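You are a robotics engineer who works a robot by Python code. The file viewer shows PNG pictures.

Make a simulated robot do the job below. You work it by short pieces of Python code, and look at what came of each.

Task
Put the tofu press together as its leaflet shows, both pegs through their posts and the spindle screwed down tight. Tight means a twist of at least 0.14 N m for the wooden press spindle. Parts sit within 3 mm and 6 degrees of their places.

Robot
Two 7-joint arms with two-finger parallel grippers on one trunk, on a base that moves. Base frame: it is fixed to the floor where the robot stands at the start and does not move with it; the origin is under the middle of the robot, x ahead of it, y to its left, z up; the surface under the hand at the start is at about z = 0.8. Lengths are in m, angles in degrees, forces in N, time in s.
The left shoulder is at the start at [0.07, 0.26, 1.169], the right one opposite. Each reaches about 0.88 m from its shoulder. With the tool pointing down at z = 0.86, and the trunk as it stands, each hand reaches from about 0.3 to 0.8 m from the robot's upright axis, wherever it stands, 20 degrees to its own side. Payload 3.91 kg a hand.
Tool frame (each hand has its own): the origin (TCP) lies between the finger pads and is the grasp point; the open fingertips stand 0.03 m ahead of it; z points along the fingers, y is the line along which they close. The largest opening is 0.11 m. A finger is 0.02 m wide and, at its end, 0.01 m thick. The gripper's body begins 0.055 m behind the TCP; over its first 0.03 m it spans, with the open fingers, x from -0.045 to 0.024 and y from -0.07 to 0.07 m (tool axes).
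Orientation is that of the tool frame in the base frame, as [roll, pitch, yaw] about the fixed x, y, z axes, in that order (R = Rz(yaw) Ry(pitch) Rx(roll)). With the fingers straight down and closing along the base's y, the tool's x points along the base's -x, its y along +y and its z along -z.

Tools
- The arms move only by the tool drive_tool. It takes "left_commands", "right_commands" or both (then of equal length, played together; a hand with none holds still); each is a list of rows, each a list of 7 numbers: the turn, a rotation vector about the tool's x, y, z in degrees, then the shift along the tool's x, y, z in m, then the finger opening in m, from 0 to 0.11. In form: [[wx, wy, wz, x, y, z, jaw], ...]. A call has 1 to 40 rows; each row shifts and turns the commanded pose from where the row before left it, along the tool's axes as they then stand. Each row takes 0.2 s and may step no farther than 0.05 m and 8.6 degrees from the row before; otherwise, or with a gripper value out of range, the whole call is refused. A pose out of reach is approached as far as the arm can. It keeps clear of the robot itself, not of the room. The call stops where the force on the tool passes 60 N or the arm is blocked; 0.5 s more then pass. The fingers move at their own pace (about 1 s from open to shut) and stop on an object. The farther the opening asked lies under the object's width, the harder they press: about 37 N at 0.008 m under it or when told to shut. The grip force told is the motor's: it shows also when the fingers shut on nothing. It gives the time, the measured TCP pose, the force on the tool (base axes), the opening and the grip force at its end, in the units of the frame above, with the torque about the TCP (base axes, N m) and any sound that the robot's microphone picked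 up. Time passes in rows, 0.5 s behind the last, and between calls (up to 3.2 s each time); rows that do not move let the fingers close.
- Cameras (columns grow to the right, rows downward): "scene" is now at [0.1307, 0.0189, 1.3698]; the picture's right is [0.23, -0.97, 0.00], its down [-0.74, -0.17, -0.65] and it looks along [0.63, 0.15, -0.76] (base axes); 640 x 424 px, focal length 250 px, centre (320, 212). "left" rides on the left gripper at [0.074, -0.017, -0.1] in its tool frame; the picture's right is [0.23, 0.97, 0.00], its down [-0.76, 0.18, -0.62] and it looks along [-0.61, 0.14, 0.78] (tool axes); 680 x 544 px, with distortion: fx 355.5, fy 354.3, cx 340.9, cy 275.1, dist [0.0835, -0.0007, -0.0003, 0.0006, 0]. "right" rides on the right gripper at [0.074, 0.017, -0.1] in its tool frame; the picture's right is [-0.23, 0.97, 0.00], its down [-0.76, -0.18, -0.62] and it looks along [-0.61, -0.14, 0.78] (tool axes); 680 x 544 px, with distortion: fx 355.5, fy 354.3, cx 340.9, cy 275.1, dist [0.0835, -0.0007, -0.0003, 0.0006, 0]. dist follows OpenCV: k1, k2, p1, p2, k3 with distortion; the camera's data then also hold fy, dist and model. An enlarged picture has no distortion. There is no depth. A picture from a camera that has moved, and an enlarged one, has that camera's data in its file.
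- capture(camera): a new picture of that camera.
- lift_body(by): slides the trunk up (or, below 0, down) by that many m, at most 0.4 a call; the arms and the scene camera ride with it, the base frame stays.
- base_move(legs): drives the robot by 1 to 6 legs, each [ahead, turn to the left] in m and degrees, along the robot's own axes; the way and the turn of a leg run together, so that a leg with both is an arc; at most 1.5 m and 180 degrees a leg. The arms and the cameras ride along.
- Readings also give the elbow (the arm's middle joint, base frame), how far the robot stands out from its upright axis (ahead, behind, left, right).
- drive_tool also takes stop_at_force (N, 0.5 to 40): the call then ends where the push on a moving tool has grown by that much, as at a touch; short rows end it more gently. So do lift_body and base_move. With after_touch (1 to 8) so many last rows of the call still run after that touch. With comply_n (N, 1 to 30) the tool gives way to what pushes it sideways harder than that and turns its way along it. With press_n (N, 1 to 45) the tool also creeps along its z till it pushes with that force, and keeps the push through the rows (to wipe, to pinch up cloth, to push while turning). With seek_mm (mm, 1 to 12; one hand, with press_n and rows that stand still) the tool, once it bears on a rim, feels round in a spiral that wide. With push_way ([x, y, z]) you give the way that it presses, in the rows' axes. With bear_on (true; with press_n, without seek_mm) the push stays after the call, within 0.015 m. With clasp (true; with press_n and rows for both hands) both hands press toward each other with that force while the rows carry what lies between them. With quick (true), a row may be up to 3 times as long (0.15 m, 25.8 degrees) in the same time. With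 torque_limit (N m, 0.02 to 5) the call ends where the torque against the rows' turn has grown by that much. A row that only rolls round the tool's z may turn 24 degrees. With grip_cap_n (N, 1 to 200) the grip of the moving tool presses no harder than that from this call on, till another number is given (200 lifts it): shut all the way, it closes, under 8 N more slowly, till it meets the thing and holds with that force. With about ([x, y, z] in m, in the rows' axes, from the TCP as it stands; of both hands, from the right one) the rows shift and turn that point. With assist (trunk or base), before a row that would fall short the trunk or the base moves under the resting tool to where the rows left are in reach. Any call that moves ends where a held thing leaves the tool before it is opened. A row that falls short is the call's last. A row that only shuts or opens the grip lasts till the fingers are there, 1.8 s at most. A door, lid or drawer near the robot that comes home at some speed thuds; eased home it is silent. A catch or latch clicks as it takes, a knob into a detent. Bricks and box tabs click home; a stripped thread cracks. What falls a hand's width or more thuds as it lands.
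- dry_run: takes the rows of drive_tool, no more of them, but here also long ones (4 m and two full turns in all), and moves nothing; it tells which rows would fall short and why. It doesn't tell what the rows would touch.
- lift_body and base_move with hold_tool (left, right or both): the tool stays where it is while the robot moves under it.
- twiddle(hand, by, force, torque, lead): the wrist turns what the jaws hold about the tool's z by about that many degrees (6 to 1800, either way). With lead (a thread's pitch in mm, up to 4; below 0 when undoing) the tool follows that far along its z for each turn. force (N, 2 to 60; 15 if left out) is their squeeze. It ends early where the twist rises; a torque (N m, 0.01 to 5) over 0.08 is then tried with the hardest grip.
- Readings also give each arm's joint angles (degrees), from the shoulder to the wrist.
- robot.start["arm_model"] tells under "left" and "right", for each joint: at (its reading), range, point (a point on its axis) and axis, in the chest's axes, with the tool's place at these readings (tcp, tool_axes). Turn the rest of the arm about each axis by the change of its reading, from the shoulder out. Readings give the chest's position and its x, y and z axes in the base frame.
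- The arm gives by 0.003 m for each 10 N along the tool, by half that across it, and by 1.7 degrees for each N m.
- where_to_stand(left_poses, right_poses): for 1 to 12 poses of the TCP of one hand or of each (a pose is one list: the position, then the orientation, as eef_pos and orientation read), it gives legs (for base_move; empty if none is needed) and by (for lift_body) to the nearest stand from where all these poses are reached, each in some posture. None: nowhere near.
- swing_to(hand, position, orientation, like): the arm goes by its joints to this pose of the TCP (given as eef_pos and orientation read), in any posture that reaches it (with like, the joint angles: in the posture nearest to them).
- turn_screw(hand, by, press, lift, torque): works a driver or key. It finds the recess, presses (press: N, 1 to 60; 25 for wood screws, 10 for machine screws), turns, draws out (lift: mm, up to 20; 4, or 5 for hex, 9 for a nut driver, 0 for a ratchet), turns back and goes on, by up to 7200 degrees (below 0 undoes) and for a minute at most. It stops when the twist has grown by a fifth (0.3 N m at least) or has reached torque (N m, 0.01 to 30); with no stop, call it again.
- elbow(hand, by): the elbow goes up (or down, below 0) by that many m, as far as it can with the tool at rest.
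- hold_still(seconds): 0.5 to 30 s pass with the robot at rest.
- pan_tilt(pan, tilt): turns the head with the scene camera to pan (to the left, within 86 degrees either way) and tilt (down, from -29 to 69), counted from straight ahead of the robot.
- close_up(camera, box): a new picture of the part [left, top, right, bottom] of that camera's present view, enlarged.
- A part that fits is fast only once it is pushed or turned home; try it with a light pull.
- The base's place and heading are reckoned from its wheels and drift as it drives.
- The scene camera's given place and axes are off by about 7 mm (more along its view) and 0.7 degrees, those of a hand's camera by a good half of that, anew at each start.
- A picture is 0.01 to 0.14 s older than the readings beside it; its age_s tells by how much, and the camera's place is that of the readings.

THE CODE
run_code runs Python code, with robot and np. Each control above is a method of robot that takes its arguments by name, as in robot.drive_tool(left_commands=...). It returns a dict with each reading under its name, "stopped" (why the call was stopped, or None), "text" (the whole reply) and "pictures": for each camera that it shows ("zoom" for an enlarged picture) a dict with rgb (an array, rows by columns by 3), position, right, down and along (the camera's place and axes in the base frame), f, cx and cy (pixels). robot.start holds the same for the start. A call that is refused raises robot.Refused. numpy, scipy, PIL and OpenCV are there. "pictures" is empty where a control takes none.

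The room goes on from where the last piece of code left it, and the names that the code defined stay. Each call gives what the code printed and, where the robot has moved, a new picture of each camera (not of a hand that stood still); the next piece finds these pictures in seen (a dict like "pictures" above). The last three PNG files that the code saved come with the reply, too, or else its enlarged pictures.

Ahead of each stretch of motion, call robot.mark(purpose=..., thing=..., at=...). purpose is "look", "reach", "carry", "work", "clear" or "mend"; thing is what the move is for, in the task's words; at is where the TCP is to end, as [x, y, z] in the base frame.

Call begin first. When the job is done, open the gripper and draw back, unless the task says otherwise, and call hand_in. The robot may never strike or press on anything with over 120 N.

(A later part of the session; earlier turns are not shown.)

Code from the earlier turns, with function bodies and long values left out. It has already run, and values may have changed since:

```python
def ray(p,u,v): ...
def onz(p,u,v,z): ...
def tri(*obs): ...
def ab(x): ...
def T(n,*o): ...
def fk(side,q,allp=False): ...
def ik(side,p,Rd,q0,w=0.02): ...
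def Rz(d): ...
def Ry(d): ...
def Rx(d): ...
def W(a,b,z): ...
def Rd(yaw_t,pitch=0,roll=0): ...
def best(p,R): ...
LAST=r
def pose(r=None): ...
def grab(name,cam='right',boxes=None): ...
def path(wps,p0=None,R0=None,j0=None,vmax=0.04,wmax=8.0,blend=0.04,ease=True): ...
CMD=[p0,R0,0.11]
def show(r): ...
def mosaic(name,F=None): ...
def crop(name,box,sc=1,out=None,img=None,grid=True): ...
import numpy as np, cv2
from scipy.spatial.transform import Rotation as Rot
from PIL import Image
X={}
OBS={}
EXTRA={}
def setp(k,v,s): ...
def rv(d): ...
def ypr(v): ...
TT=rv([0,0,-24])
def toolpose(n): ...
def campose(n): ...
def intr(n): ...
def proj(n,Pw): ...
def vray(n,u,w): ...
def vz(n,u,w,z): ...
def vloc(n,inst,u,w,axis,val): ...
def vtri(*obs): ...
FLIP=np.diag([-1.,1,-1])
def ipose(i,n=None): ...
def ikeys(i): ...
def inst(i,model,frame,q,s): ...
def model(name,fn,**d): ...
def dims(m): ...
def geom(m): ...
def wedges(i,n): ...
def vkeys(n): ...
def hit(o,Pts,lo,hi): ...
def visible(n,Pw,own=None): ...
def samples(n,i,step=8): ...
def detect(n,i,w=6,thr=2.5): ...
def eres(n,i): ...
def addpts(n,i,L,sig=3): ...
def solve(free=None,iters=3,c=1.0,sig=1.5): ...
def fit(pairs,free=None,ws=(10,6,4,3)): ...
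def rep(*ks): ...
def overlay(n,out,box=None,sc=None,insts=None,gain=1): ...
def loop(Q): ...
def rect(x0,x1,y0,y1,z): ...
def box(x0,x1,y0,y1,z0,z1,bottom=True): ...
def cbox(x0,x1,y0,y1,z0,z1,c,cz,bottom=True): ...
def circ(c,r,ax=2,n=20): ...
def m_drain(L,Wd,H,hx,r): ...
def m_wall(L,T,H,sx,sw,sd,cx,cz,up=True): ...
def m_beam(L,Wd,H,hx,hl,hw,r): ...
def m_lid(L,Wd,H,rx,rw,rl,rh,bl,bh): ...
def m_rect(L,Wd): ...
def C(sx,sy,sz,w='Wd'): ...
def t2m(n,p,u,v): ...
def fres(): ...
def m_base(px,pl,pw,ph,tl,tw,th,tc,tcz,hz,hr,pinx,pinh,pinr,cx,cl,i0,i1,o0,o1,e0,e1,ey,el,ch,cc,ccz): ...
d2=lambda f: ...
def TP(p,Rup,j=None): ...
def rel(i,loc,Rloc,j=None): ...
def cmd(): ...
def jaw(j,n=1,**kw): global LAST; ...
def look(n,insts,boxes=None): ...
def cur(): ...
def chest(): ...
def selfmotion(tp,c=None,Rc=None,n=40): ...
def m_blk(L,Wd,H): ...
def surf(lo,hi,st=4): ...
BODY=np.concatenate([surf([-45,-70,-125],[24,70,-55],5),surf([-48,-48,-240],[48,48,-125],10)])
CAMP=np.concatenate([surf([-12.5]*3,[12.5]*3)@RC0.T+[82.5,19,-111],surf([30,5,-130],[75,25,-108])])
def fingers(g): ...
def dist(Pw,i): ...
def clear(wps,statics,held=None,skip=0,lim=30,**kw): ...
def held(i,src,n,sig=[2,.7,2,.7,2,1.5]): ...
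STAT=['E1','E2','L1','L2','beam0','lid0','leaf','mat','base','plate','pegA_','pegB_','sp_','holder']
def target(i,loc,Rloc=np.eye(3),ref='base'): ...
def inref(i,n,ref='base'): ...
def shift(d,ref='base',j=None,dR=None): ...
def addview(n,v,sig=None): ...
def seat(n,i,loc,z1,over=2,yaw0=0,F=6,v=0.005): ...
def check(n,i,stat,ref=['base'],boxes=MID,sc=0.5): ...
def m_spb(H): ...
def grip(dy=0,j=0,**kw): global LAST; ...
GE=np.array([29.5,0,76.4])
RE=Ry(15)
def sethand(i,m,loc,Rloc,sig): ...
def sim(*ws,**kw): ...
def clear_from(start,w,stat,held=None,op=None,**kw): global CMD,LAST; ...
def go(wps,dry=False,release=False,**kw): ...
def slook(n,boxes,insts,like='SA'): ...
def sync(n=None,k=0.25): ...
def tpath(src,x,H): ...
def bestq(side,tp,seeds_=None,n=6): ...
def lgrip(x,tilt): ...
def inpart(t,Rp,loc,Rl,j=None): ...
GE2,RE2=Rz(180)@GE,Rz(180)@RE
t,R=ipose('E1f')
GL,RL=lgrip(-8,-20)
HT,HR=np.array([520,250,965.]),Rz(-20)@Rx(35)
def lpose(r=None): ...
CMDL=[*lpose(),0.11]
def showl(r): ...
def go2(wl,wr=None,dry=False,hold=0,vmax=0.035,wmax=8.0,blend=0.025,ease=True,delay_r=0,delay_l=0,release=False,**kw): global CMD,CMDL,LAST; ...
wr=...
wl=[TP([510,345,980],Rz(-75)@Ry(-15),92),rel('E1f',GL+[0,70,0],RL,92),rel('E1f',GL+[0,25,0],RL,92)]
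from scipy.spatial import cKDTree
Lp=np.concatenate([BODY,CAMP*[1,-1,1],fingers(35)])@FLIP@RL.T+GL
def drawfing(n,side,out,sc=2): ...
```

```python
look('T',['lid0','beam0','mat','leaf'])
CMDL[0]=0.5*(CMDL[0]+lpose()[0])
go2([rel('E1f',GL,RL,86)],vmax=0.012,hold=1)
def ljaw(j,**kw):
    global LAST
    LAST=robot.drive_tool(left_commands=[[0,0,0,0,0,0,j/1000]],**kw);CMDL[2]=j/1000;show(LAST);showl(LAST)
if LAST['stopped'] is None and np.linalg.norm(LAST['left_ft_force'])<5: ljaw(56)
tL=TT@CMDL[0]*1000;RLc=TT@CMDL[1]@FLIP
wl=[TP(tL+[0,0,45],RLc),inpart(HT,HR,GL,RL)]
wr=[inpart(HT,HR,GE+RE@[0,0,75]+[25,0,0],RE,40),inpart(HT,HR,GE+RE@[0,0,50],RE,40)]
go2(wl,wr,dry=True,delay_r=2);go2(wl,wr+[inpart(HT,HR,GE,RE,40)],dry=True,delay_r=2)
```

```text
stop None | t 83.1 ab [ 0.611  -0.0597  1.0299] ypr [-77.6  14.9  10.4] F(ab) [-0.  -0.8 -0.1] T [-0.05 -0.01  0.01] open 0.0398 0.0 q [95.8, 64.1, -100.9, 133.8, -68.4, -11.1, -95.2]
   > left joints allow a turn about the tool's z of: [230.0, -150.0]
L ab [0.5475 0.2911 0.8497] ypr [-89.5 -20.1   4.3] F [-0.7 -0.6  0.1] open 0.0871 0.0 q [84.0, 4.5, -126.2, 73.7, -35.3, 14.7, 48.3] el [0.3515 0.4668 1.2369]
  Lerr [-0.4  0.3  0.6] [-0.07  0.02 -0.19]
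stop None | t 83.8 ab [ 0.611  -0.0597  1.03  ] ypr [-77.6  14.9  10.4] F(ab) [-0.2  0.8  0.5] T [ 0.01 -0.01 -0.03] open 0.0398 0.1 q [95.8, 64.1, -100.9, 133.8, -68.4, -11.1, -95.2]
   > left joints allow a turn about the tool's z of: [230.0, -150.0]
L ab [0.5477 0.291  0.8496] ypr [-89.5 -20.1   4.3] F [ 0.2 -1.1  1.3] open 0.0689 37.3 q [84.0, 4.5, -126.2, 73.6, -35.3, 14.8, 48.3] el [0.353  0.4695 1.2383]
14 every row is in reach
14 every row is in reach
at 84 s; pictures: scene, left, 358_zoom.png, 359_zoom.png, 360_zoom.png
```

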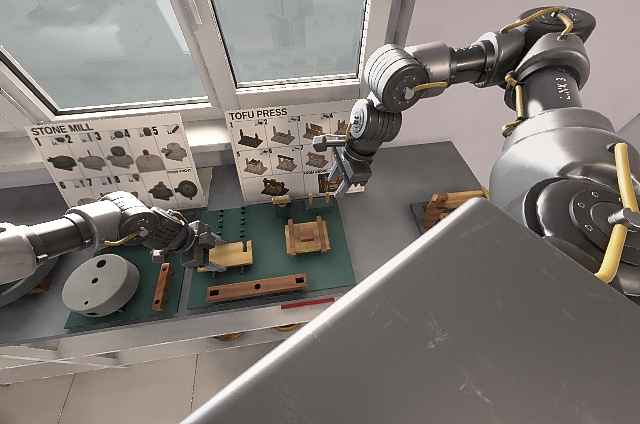

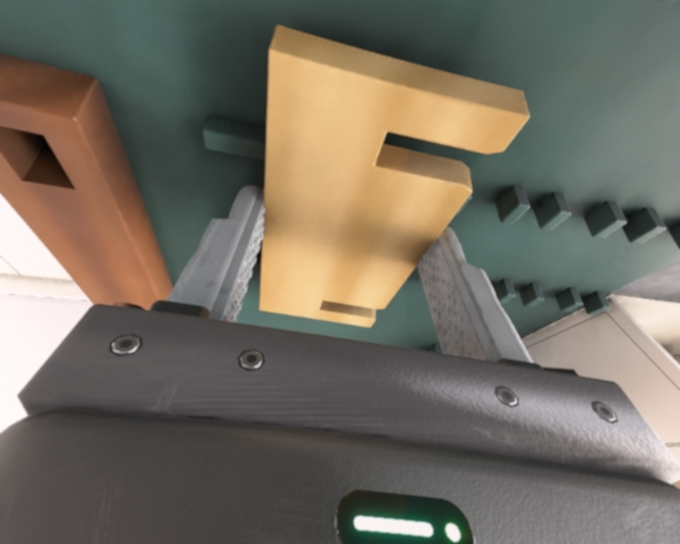

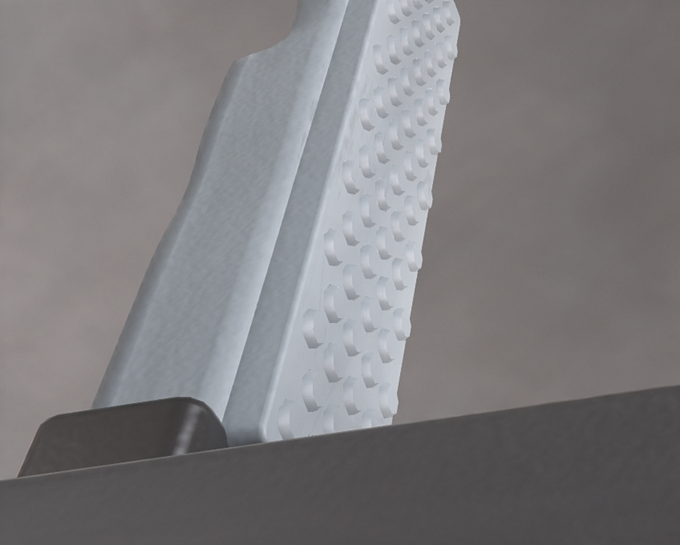

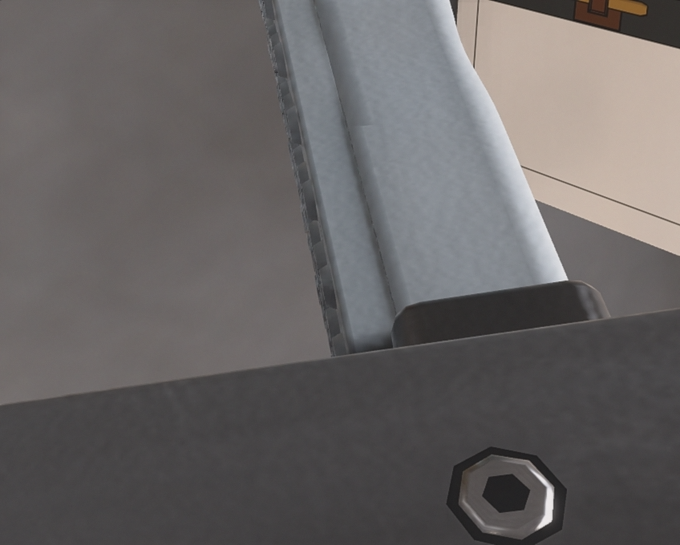

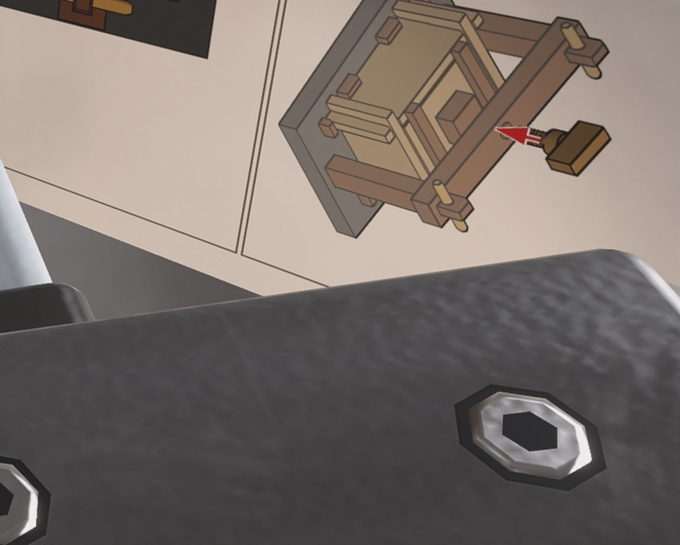

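```python
def traj(rows,c):
    p=TT@c[0]*1000;R=TT@c[1];o=[]
    for r in rows: p=p+R@np.array(r[3:6])*1000;R=R@rv(r[:3]);o.append((p,R))
    return o
a=traj(path(wl,*CMDL,vmax=0.035,blend=0.025)[0],CMDL);b=traj([[0]*7]*2+path(wr,vmax=0.035,blend=0.025)[0],CMD)
LP=np.concatenate([BODY,CAMP*[1,-1,1],fingers(35),(surf([-76,-6,0],[76,6,70])-GL)@RL@FLIP]);RP=np.concatenate([BODY,CAMP,fingers(20)])
ds=[cKDTree(LP@a[min(k,len(a)-1)][1].T+a[min(k,len(a)-1)][0]).query(RP@b[k][1].T+b[k][0])[0].min() for k in range(len(b))];print(len(a),np.round(ds))
if min(ds)>20:
    robot.mark(purpose='mend',thing='fallen end wall, handed to the right hand',at=inpart(HT,HR,GE,RE)[0].tolist())
    go2(wl,wr,delay_r=2,hold=1)
    inst('E1x','end','world',[*HT,-20,0,35],[4,4,4,2,2,2])
    look('U',['E1x','beam0','mat'])
    fit([('U','E1x')],['p_E1x'],ws=(24,14,8,5,3));rep('p_E1x')
    overlay('U','a.png',[0,0,2272,1391])
```

```text
14 [288. 274. 257. 228. 199. 171. 143. 118.  96.  81.  62.  43.  30.]
stop None | t 87.1 ab [0.5357 0.1676 1.0673] ypr [-11.3  12.2  36. ] F(ab) [ 0.3 -0.3  0. ] T [-0.01  0.    0.02] open 0.0398 0.1 q [89.5, 38.5, -93.8, 127.2, -51.0, -15.4, -143.7]
   > left joints allow a turn about the tool's z of: [320.0, -60.0]
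   > right joints allow a turn about the tool's z of: [310.0, -30.0]
L ab [0.504  0.256  1.0065] ypr [ -3.5 -11.4 -56.4] F [-0.2 -0.1 -0.4] open 0.0689 37.2 q [74.3, 25.5, -89.6, 89.7, -45.7, 30.1, 121.3] el [0.2577 0.5681 1.2022]
  Lerr [ 0.4  0.7 -0.8] [ 0.25 -0.1  -0.05]
  Rerr [ 0.3 -0.7  0.2]
U/E1x:111,0.24
p_E1x [518.51 248.8  965.64 -20.05   0.05  35.56] +- [0.3  0.25 0.45 0.19 0.3  0.07]
a.png U box [0, 0, 2272, 1391] scale 0.528
at 87 s; pictures: scene, right, left, a.png
```

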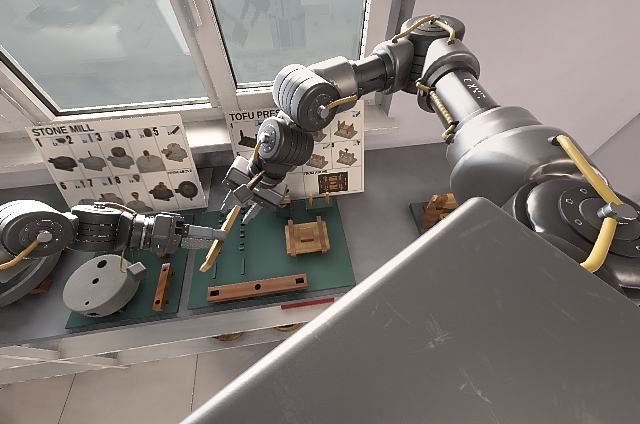

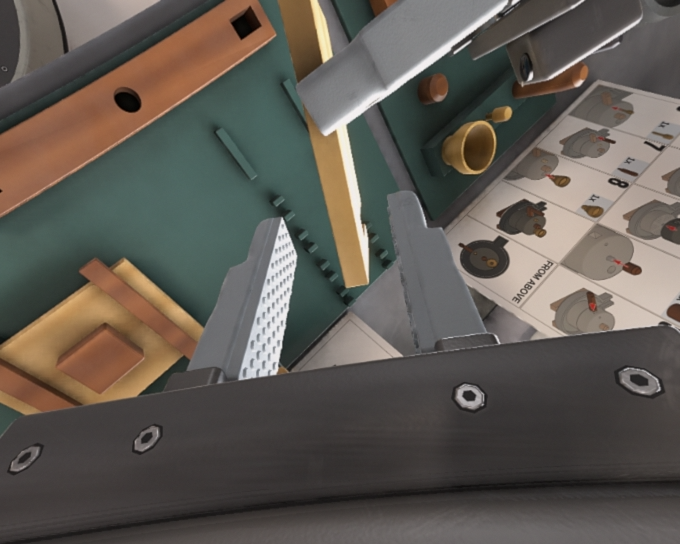

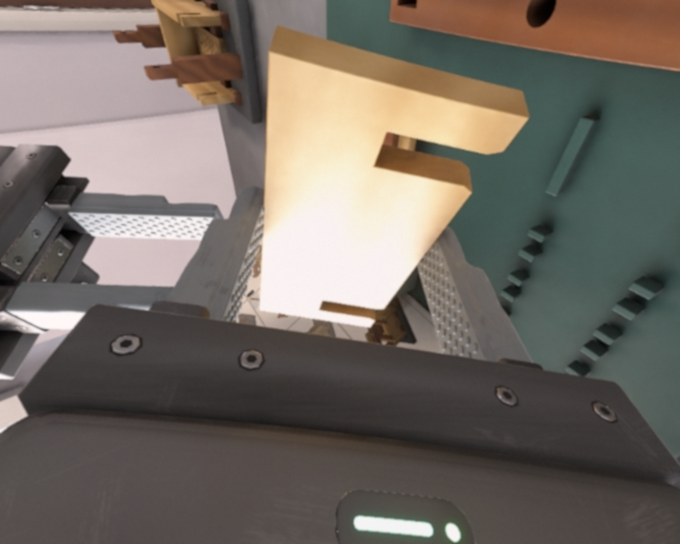

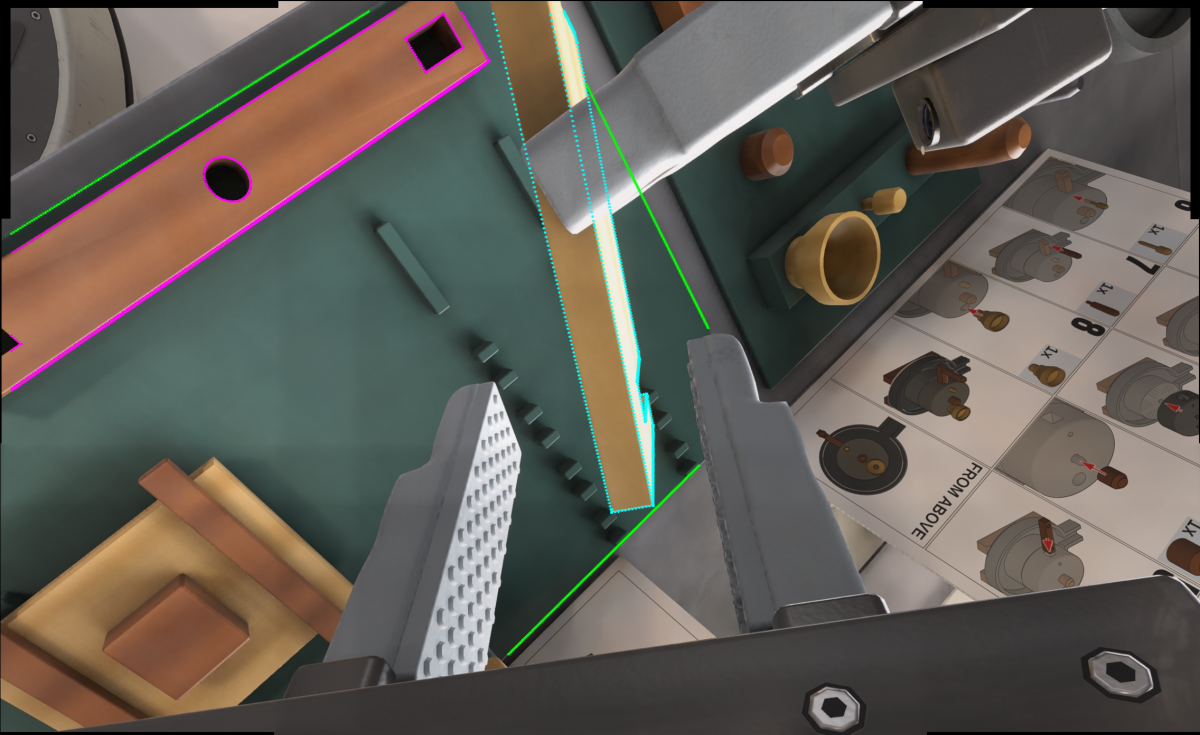

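```python
del OBS[('U','E1x')]
sync('U')
go([rel('E1x',GE,RE,26)],vmax=0.02,hold=1)
if LAST['stopped'] is None and np.linalg.norm(LAST['right_ft_force'])<4:
    grip();showl(LAST)
    if LAST['right_finger_force']>30 and 0.009<LAST['right_opening']<0.013:
        ljaw(90)
        sethand('E1H','end',GE,RE,[2,.5,2,.5,1.5,.5])
        look('V',['E1H','beam0','lid0','mat'])
        fit([('V','beam0'),('V','lid0')],['v_V'],ws=(10,6,3));fit([('V','E1H')],['p_E1H'],ws=(10,6,3));rep('v_V','p_E1H')
        t,R=ipose('E1H','V');inst('E1x','end','world',[*t,*Rot.from_matrix(R).as_euler('ZYX',degrees=True)],[4,4,4,2,2,2])
        slook('SV',[[x,y,x+107,y+71] for y in (190,243) for x in (170,255)],['E1x','beam0','lid0','mat'])
        fit([('SV',i) for i in ['lid0','beam0']],['v_SV'],ws=(8,5,3));fit([('SV','E1x')],['p_E1x'],ws=(8,5,3));rep('p_E1x')
        overlay('V','a.png',[0,0,2272,1391],sc=.4);overlay('SV','b.png',insts=['E1x'])
```

```text
stop None | t 88.4 ab [0.5321 0.1977 1.0279] ypr [-11.1  12.4  36.6] F(ab) [-0.3 -0.4  0.1] T [-0.    0.02  0.01] open 0.026 0.0 q [83.6, 34.1, -94.8, 121.7, -47.5, -19.9, -148.9]
   > right joints allow a turn about the tool's z of: [320.0, -20.0]
   err mm [1.1 0.7 0.1] deg [0.12 0.18 0.08]
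stop None | t 89.2 ab [0.5322 0.1975 1.0277] ypr [-11.   12.4  36.6] F(ab) [-0.6 -0.7  0.3] T [-0.1   0.05  0.  ] open 0.0108 36.6 q [83.6, 34.1, -94.8, 121.7, -47.5, -19.8, -148.9]
   > right joints allow a turn about the tool's z of: [320.0, -20.0]
L ab [0.5041 0.2564 1.0065] ypr [ -3.5 -11.6 -56.5] F [0.4 1.7 0.3] open 0.0689 37.3 q [74.3, 25.5, -89.6, 89.7, -45.7, 30.1, 121.2] el [0.2577 0.5681 1.2022]
stop None | t 90.0 ab [0.5332 0.1982 1.0273] ypr [-11.   12.3  36.6] F(ab) [ 0.2 -0.4  0.9] T [-0.04 -0.04 -0.01] open 0.0108 36.7 q [83.6, 34.0, -94.8, 121.7, -47.5, -20.0, -148.8]
   > left joints allow a turn about the tool's z of: [320.0, -60.0]
L ab [0.502  0.2537 1.0066] ypr [ -3.5 -11.6 -56.5] F [-0.  -0.8 -0.8] open 0.0901 0.0 q [74.2, 25.5, -89.6, 89.9, -45.6, 29.9, 121.3] el [0.2584 0.5688 1.202 ]
V/beam0:133,0.41 V/lid0:154,0.73
V/E1H:33,0.10
v_V [-1.03  0.37  0.31  0.07  0.04  0.02] +- [0.25 0.23 0.11 0.06 0.07 0.02]
p_E1H [ -8.67   0.02 -81.02   0.06 -15.17  -0.13] +- [0.26 0.1  0.74 0.12 0.7  0.09]
SV/lid0:303,0.54 SV/beam0:152,0.22
SV/E1x:92,0.22
p_E1x [517.62 249.58 966.45 -20.08  -0.18  36.04] +- [1.06 0.96 2.06 0.19 0.27 0.14]
a.png V box [0, 0, 2272, 1391] scale 0.400
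b.png SV box [142, 60, 452, 523] scale 1.944
at 90 s; pictures: scene, right, left, a.png, b.png
```

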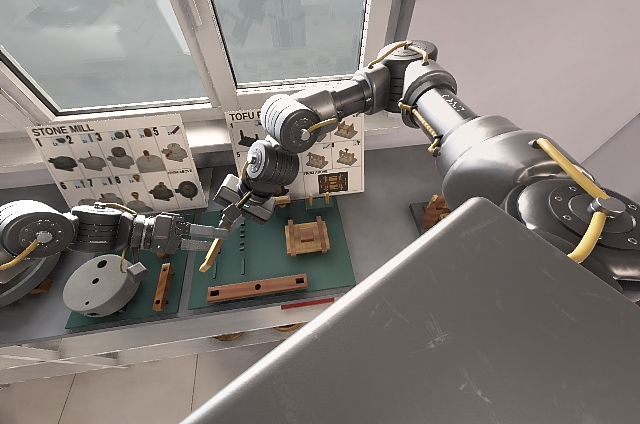

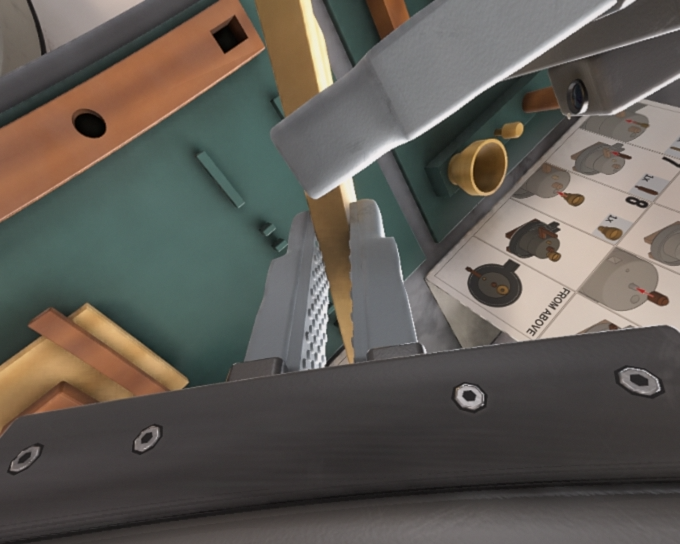

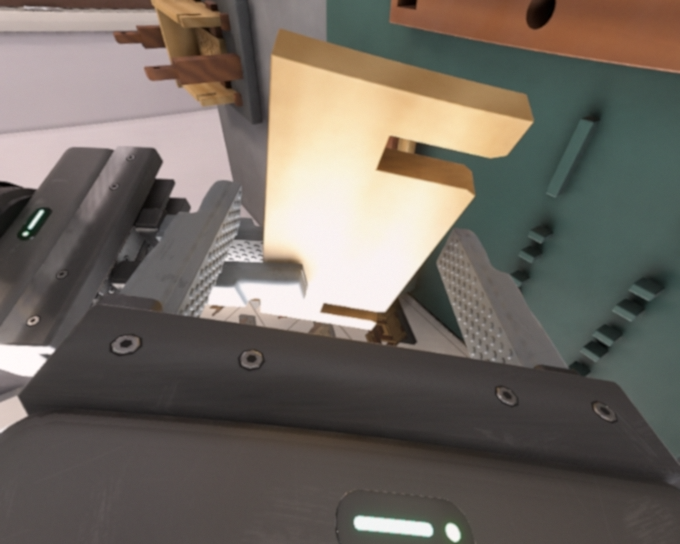

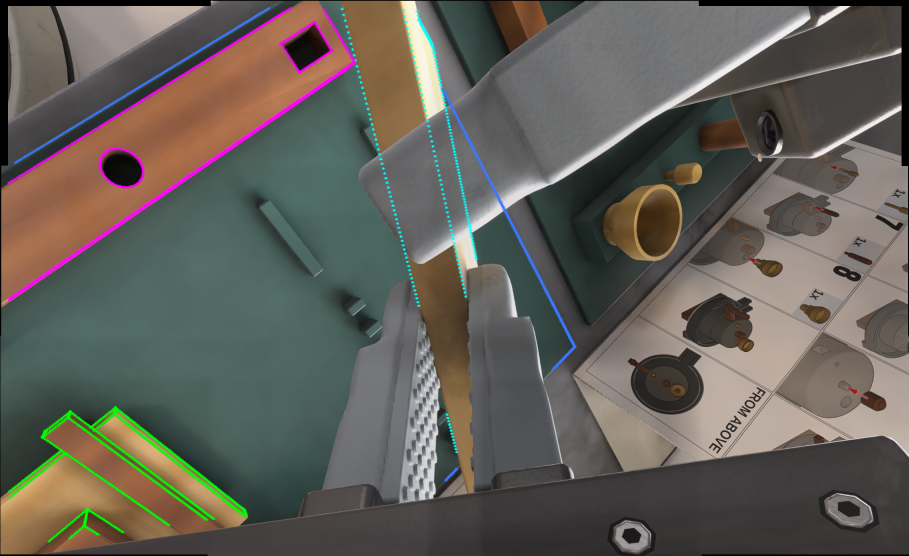

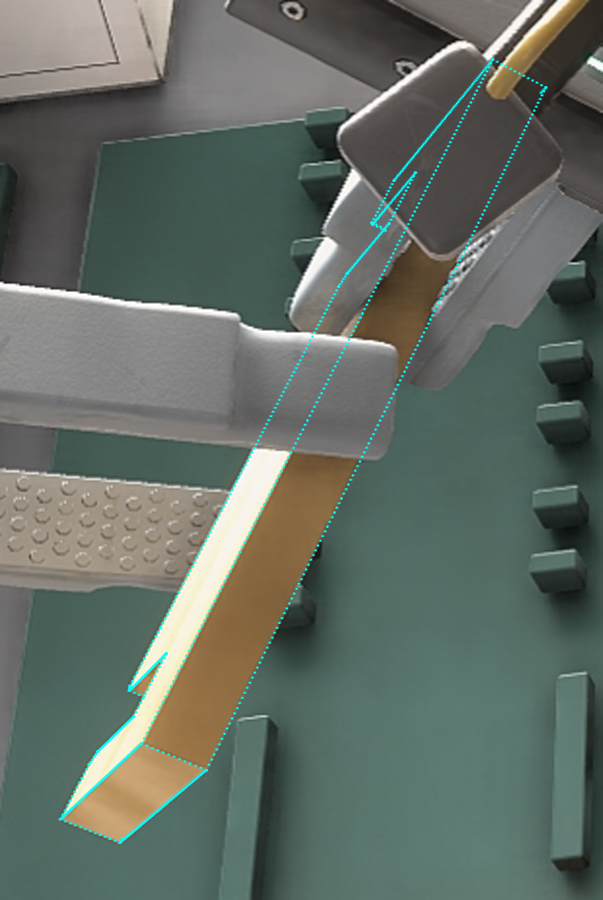

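```python
def link(iw,ih,n):
    def f():
        t,R=ipose(ih,n);t2,R2=ipose(iw);return np.r_[(t-t2)/0.02,np.degrees(cv2.Rodrigues(R@R2.T)[0].ravel())/0.02]
    def f():
        t,R=ipose(ih,n);t2,R2=ipose(iw);D=R@R2.T;return np.r_[(t-t2)/0.02,np.degrees([D[2,1],D[0,2],D[1,0]])/0.02]
    EXTRA[('link',iw,ih)]=(ikeys(iw)+['p_'+ih,'v_'+n],f)
link('E1x','E1H','V')
vp=[('V','beam0'),('V','lid0'),('V','E1H'),('SV','lid0'),('SV','beam0'),('SV','E1x')];fit(vp,ws=(3,));rep('p_E1H','v_V','he')
sync('V');STAT.remove('E1f')
tL=TT@CMDL[0]*1000;RLc=TT@CMDL[1]@FLIP
wl=[TP(tL+RLc@[0,0,70],RLc),TP([400,450,1100],Rz(-10)@Rx(-15))]
H='E1H';x=-71.7
p,R=cur()
w=[TP(p+[15,-45,0],Rz(-28)@Rx(27)@RE),TP([640,-100,995],Rz(-105)@RE),TP(*target(H,[-125,122,90],Rz(-86))),TP(*target(H,[-45,112,90],Rz(-90))),TP(*target(H,[x+8,15,87],Rz(-90))),TP(*target(H,[x,0,80],Rz(-90)))]
m=clear(w,STAT,H,vmax=0.035,blend=0.025);t=go2(wl,w,dry=True,delay_r=2)
if m>9 and 'every' in t:
    robot.mark(purpose='carry',thing='second end wall',at=TP(*target(H,[x,0,0],Rz(-90)))[0].tolist())
    go2(wl,w,delay_r=2,hold=1)
    look('W',['base','drain','WF','WB','ER',H])
    fit([('W','base'),('W','drain')],['v_W'],ws=(14,8,5,3));fit([('W',H)],['p_'+H],ws=(5,3));rep('v_W','p_'+H);print(inref(H,'W'))
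    fit([('W','ER'),('W','WB'),('W','WF')],['p_ER'],ws=(8,5,3));rep('p_ER')
    overlay('W','a.png',[0,0,2272,1391])
```

```text
V/beam0:133,0.40 V/lid0:152,0.60 V/E1H:34,0.27 SV/lid0:303,0.54 SV/beam0:152,0.20 SV/E1x:93,0.25
p_E1H [ -8.79  -0.05 -81.9    0.04 -15.46  -0.12] +- [0.29 0.15 0.74 0.11 0.33 0.08]
v_V [-0.86  0.27  0.08  0.08  0.01  0.03] +- [0.38 0.38 0.3  0.06 0.07 0.04]
he [ 72.52  17.9  -95.21   0.21  -0.03  -0.07] +- [0.19 0.16 0.45 0.02 0.03 0.08]
clear(28 rows): held-WB 10.7 @28.0; held-WF 10.7 @28.0; fing-base 17.0 @28.0; held-base 25.4 @28.0
30 every row is in reach
stop None | t 96.5 ab [ 0.5398 -0.3853  0.9823] ypr [178.4  15.3   0. ] F(ab) [-0.  -0.3  0.7] T [-0.02  0.01  0.  ] open 0.0108 37.4 q [90.5, 116.7, -105.0, 134.3, -68.5, -21.2, -46.4]
   > left joints allow a turn about the tool's z of: [300.0, -50.0]
   > right joints allow a turn about the tool's z of: [210.0, -120.0]
L ab [0.3981 0.45   1.099 ] ypr [-10.    0.  -15.2] F [ 0.3 -0.5 -0.8] open 0.0901 0.1 q [110.4, 37.6, -109.8, 108.6, -69.5, 25.8, 124.2] el [0.1869 0.6109 1.3974]
  Lerr [-1.9 -0.  -1. ] [-0.2   0.03  0.  ]
  Rerr [-1.3 -0.1 -0.3]
W/base:791,0.21 W/drain:141,0.18
W/E1H:49,0.76
v_W [-0.25  0.07 -0.69 -0.05 -0.02 -0.04] +- [0.03 0.08 0.11 0.03 0.02 0.02]
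p_E1H [ -8.79  -0.04 -81.9    0.04 -15.46  -0.11] +- [0.02 0.02 0.02 0.02 0.02 0.02]
[-71.49  -1.9   79.13 -90.12  -0.11  -0.03]
W/ER:60,0.27 W/WB:43,0.75 W/WF:47,2.25
p_ER [ 70.59  -0.66   0.   -90.22   0.     0.21] +- [0.15 0.08 0.05 0.07 0.03 0.12]
a.png W box [0, 0, 2272, 1391] scale 0.528
at 97 s; pictures: scene, right, left, a.png
```

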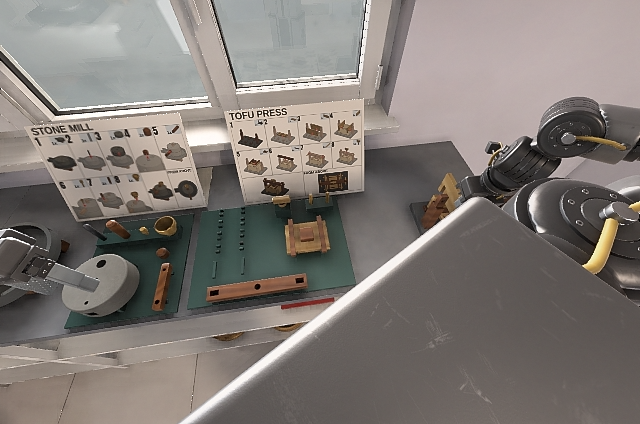

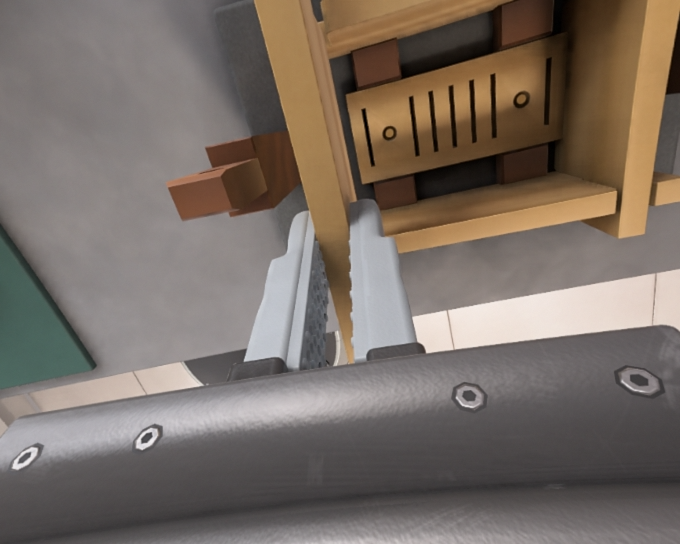

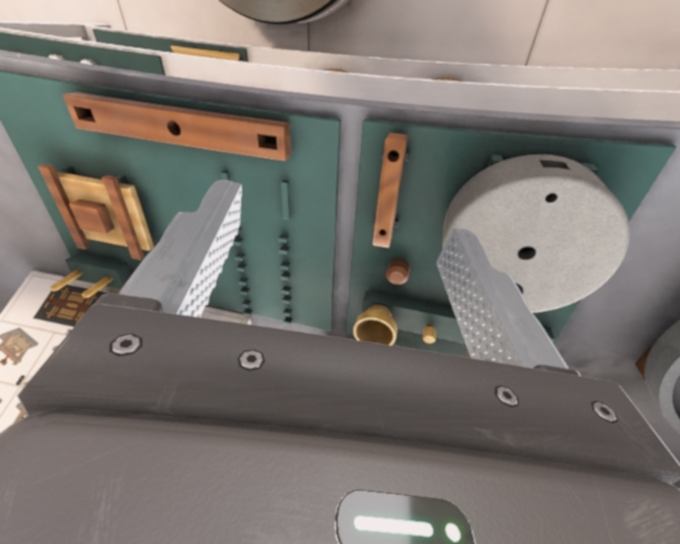

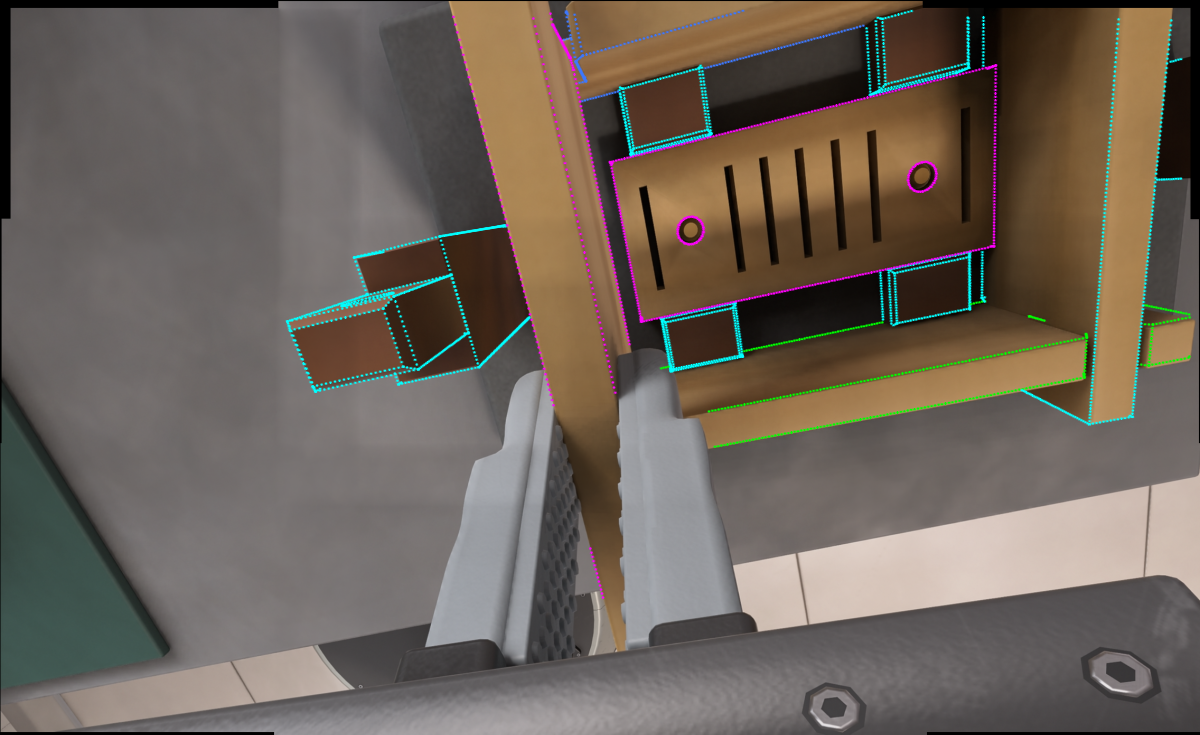

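```python
wp=[('W',i) for i in ['base','drain','WF','WB','ER',H]];fit(wp,ws=(4,3));rep('p_WF','p_WB','p_ER');print(inref(H,'W'))
seat('W',H,[-71.7,-0.2,0],73,yaw0=-90,F=8)
check('Xa',H,['base','drain','WF','WB','ER'],['base','drain'],None)
```

```text
W/base:796,0.21 W/drain:141,0.15 W/WF:49,1.95 W/WB:44,0.54 W/ER:60,0.26 W/E1H:49,0.45
p_WF [ -0.65 -55.8   -0.     0.1   -0.    -0.07] +- [0.06 0.1  0.05 0.05 0.03 0.09]
p_WB [-0.44 55.59  0.01 -0.04 -0.   -0.04] +- [0.05 0.07 0.05 0.02 0.03 0.05]
p_ER [ 70.57  -0.62   0.   -90.23   0.     0.23] +- [0.16 0.11 0.05 0.08 0.03 0.13]
[-71.39  -2.08  79.46 -90.06  -0.21   0.01]
stop stopped in row 19 (right hand): the force on the tool changed by as much as was asked; the commanded pose now lies on the row's line, as far along as the tool got | t 100.8 ab [ 0.5439 -0.3846  0.9032] ypr [178.4  15.4   0. ] F(ab) [-0.6 -0.8  0.8] T [-0.02 -0.    0.  ] open 0.0108 36.6 q [95.5, 113.1, -128.1, 125.4, -49.5, -29.2, -57.7]
   > right joints allow a turn about the tool's z of: [230.0, -110.0]
   > stopped in row 19 (right hand): the force on the tool changed by as much as was asked; the commanded pose now lies on the row's line, as far along as the tool got
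   err mm [2.7 0.5 2.8] deg [ 0.09  0.03 -0.11]
Xa/base:513,1.07 Xa/drain:81,1.29
Xa/E1H:38,0.50
v_Xa [-0.58 -0.65 -0.09  0.09  0.04 -0.14] +- [0.02 0.08 0.1  0.06 0.03 0.02]
[-71.08   1.38   0.86 -90.2   -0.19  -0.1 ]
a.png Xa box [0, 0, 2280, 1238] scale 0.500
at 101 s; pictures: scene, right, a.png
```

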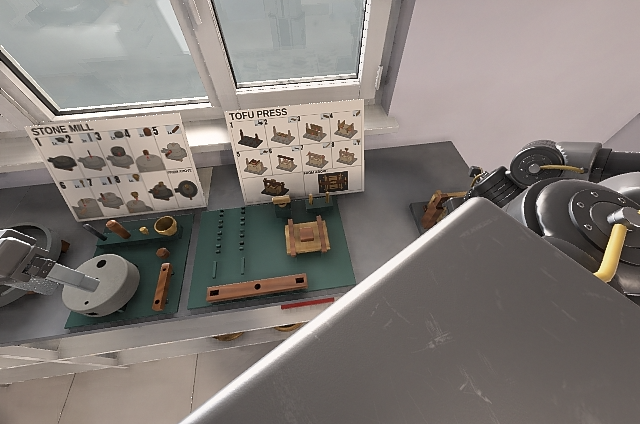

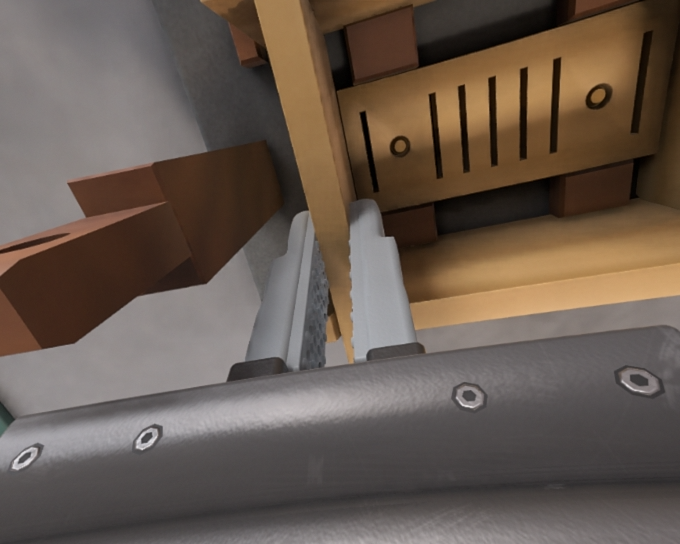

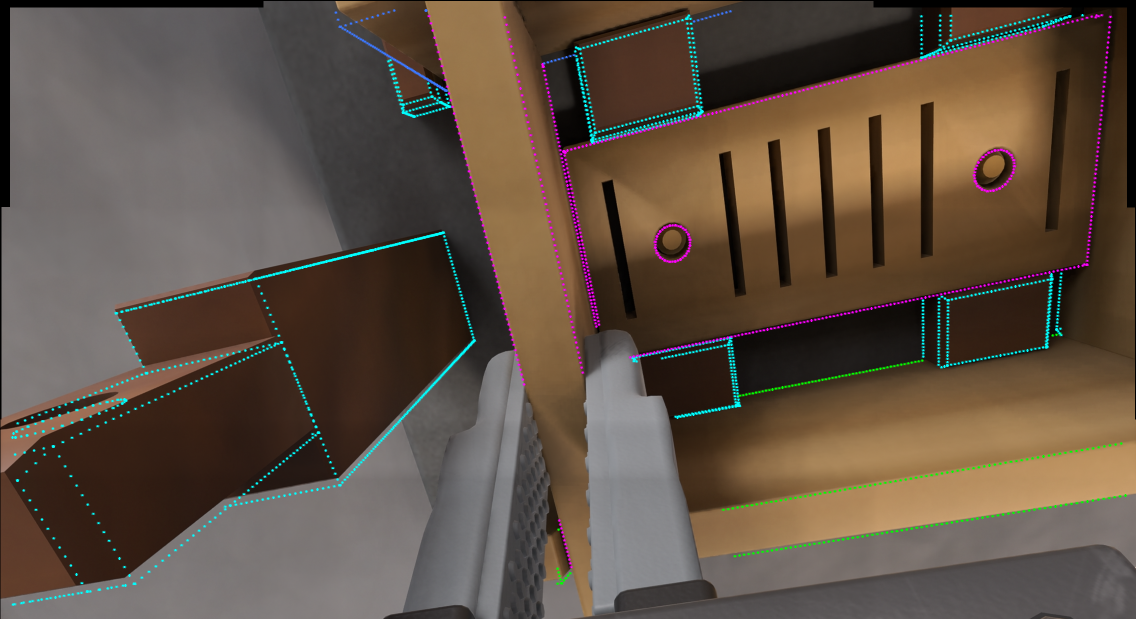

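```python
import io,contextlib
def locate(n,refs,key=None,spread=1.5,tries=7):
    key=key or 'v_'+n;x0=X[key].copy();res=[];prs=[(n,r) for r in refs]
    for d in [(0,0,0),(1,0,0),(-1,0,0),(0,1,0),(0,-1,0),(0,0,1),(0,0,-1)][:tries]:
        X[key]=x0+np.r_[np.array(d)*spread,0,0,0]
        with contextlib.redirect_stdout(io.StringIO()): fit(prs,[key],ws=(14,8,5,3))
        res.append((sum((OBS[p]['w']*(abs(eres(*p))<.8)).sum() for p in prs if p in OBS and len(OBS[p]['ids'])),X[key].copy()))
    X[key]=max(res,key=lambda r:r[0])[1];fit(prs,[key],ws=(4,3));print([int(r[0]) for r in res],end=' ');rep(key)
locate('Xa',['base','drain']);e=inref(H,'Xa');print(e)
assert abs(e[2])<1
inst('EL','end','base',[-71.6,0,0,-90,0,0],[.4,.5,.3,.3,.2,.3]);STAT.append('EL')
sync('Xa');CMD[2]=0.020
GD=np.array([0,0,42.])
w=[shift([0,0,35]),shift([12,5,65]),rel('base',[-50,40,142],Rz(-95)@Ry(12),24),rel('base',[-70,85,138],Rz(-105)@Ry(10),34),TP([650,-280,955],Rz(135),50),TP([590,-10,935],Rz(92),58),rel('lid0',GD+[0,0,45],Rz(180),58),rel('lid0',GD,Rz(180),58)]
m=clear(w,STAT,skip=1,vmax=0.035,blend=0.025);t=go(w,dry=True,vmax=0.035,blend=0.025)
if m>3 and 'every' in t:
    robot.mark(purpose='clear',thing='second end wall',at=w[1][0].tolist())
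    jaw(20)
    robot.mark(purpose='reach',thing='lid',at=w[-1][0].tolist())
    go(w,vmax=0.035,blend=0.025,hold=1)
    look('Y',['lid0','beam0','mat'])
    locate('Y',['lid0','beam0'])
    held('lidH','lid0','Y',[.5,.5,.5,.5,.5,.5])
    overlay('Y','a.png',[0,0,2272,1391])
```

```text
Xa/base:860,0.24 Xa/drain:129,0.21
[415, 231, 621, 158, 267, 271, 418] v_Xa [-1.54 -0.75 -0.66  0.01  0.01  0.  ] +- [0.01 0.03 0.03 0.02 0.01 0.01]
[-70.92   0.47   0.31 -90.06  -0.16  -0.01]
clear(21 rows): fing-lid0 2.5 @21.0; fing-EL 5.4 @1.3; fing-base 9.5 @1.3; fing-WF 19.6 @1.3; body-base 23.8 @1.3; fing-mat 26.6 @21.0
21 every row is in reach
at 101 s; pictures: scene
```

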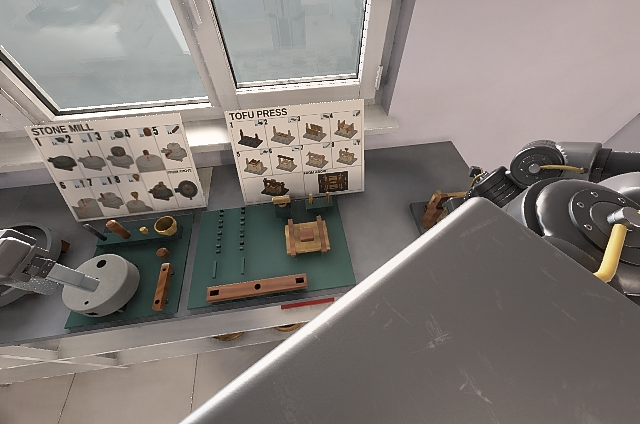

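```python
GD=np.array([0,0,44.])
w[-1]=rel('lid0',GD,Rz(180),58)
robot.mark(purpose='clear',thing='second end wall',at=w[1][0].tolist())
jaw(20)
robot.mark(purpose='reach',thing='lid',at=w[-1][0].tolist())
go(w,vmax=0.035,blend=0.025,hold=1)
look('Y',['lid0','beam0','mat'])
locate('Y',['lid0','beam0'])
held('lidH','lid0','Y',[.5,.5,.5,.5,.5,.5])
overlay('Y','a.png',[0,0,2272,1391])
```

```text
stop None | t 101.3 ab [ 0.5441 -0.3847  0.903 ] ypr [178.4  15.4   0. ] F(ab) [0.1 0.6 0. ] T [-0.03  0.    0.03] open 0.0198 0.0 q [95.5, 113.1, -128.1, 125.4, -49.5, -29.2, -57.7]
   > right joints allow a turn about the tool's z of: [230.0, -110.0]
stop None | t 106.2 ab [0.5805 0.0317 0.8649] ypr [90.5  0.5  0.4] F(ab) [-0.3  0.7 -0.2] T [ 0.02 -0.02  0.  ] open 0.058 0.0 q [81.3, 31.5, -113.8, 107.4, -65.1, -14.8, 102.0]
   > right joints allow a turn about the tool's z of: [70.0, -280.0]
   err mm [ 0.5 -0.4 -0. ] deg [-0.31 -0.05 -0.15]
Y/lid0:303,0.76 Y/beam0:78,0.24
[175, 129, 107, 169, 101, 142, 130] v_Y [ 0.9   1.07 -0.97  0.07  0.09 -0.  ] +- [0.03 0.04 0.04 0.04 0.03 0.02]
in hand before grip [  -0.35    1.19  -43.18 -179.81    0.24    0.06]
a.png Y box [0, 0, 2272, 1391] scale 0.528
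at 106 s; pictures: scene, right, a.png
```

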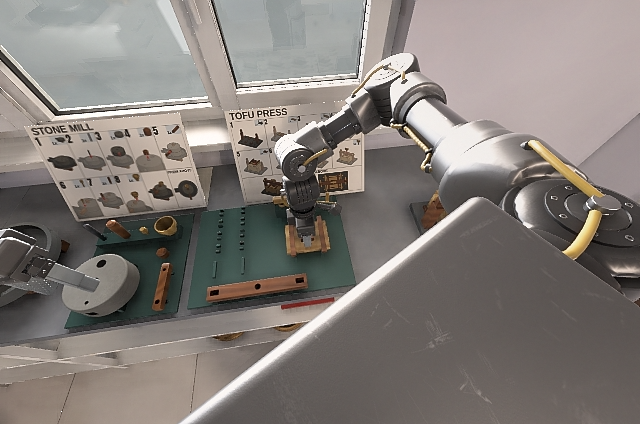

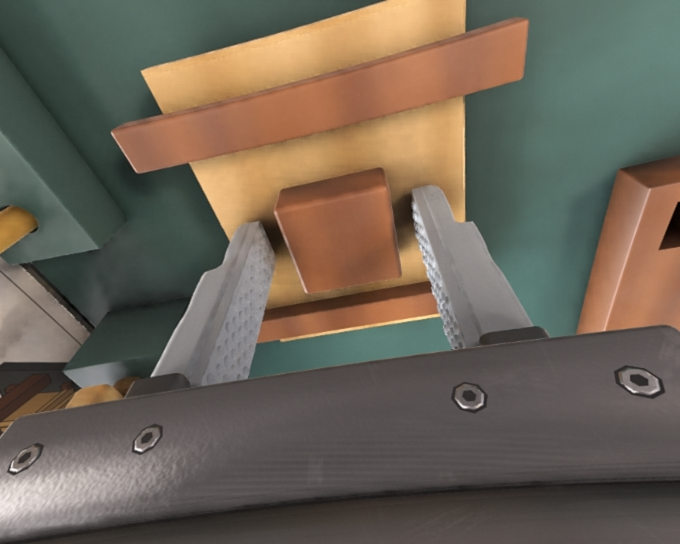

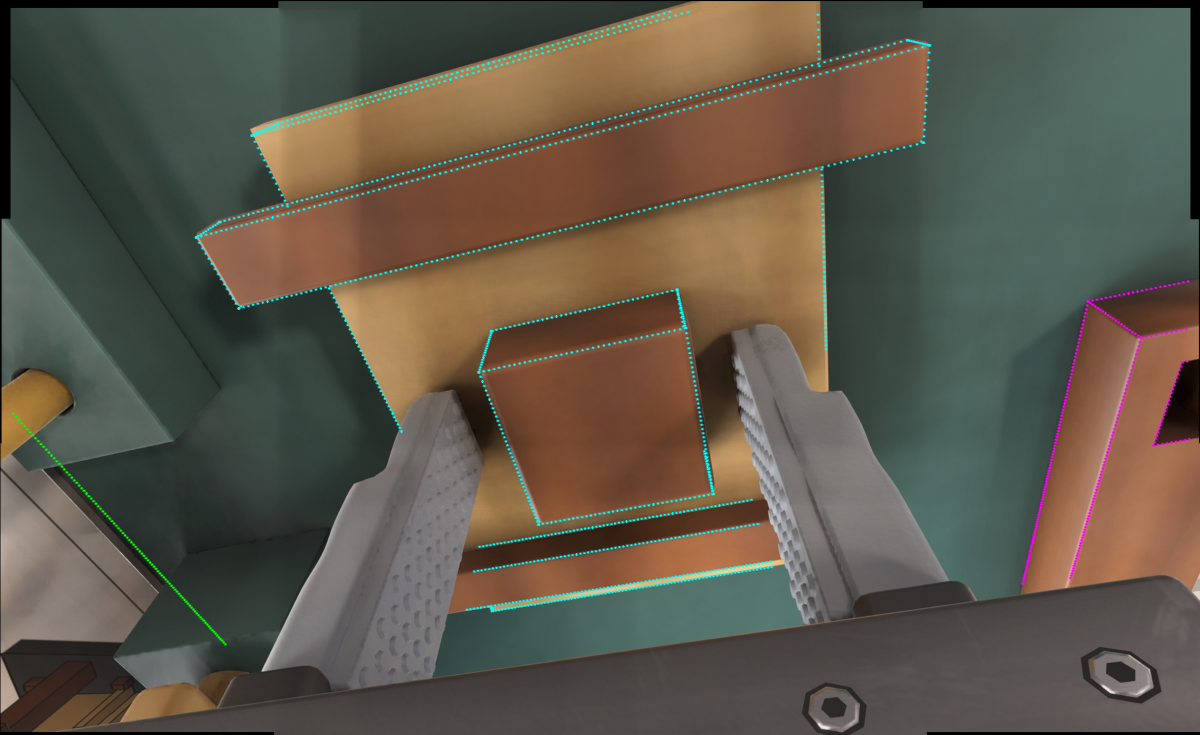

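```python
sync('Y');grip(1.0,26)
H='lidH';STAT.remove('lid0')
w=[shift([0,0,45]),TP([600,-80,952],Rz(90)),TP(*target(H,[-200,100,88])),TP(*target(H,[-8,100,88])),TP(*target(H,[0,10,86])),TP(*target(H,[-.5,0,78]))]
m=clear(w,STAT,H,skip=1,vmax=0.035,blend=0.025);t=go(w,dry=True,vmax=0.035,blend=0.025)
if m>7 and 'every' in t and LAST['right_finger_force']>30:
    robot.mark(purpose='carry',thing='lid',at=TP(*target(H,[0,0,59]))[0].tolist())
    go(w,vmax=0.035,blend=0.025,hold=1)
    look('Za',['base','drain','WF','WB','ER','EL','plate',H])
    fit([('Za',H)],['p_'+H],ws=(10,5,3));rep('p_'+H);print(inref(H,'Za'))
    overlay('Za','a.png',[0,0,2272,1391])
```

```text
stop None | t 106.7 ab [0.5802 0.0333 0.8645] ypr [90.5  0.5  0.4] F(ab) [ 0.6 -0.1  1. ] T [-0.01  0.07 -0.01] open 0.0395 36.0 q [81.2, 31.4, -113.8, 107.5, -65.1, -14.9, 102.2]
   > right joints allow a turn about the tool's z of: [70.0, -280.0]
clear(20 rows): held-ER 8.2 @20.0; held-WB 8.2 @20.0; held-WF 8.3 @20.0; held-EL 8.3 @20.0; held-base 21.2 @11.7; fing-WB 30.0 @19.7
20 every row is in reach
stop None | t 111.1 ab [ 0.5698 -0.4561  0.9478] ypr [88.5  0.3  0.1] F(ab) [-0.3 -0.4 -0.8] T [-0.02 -0.01  0.  ] open 0.0391 37.3 q [83.0, 107.8, -104.4, 107.9, -69.5, -4.5, 28.7]
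   > right joints allow a turn about the tool's z of: [140.0, -200.0]
   err mm [0.2 0.6 0.5] deg [-0.06  0.05 -0.02]
Za/lidH:318,0.90
p_lidH [  -0.68   -0.13  -42.93 -179.85    0.34    0.25] +- [0.03 0.03 0.04 0.03 0.05 0.1 ]
[-0.66  0.08 78.99  0.19  0.03  0.17]
a.png Za box [0, 0, 2272, 1391] scale 0.528
at 111 s; pictures: scene, right, a.png
```

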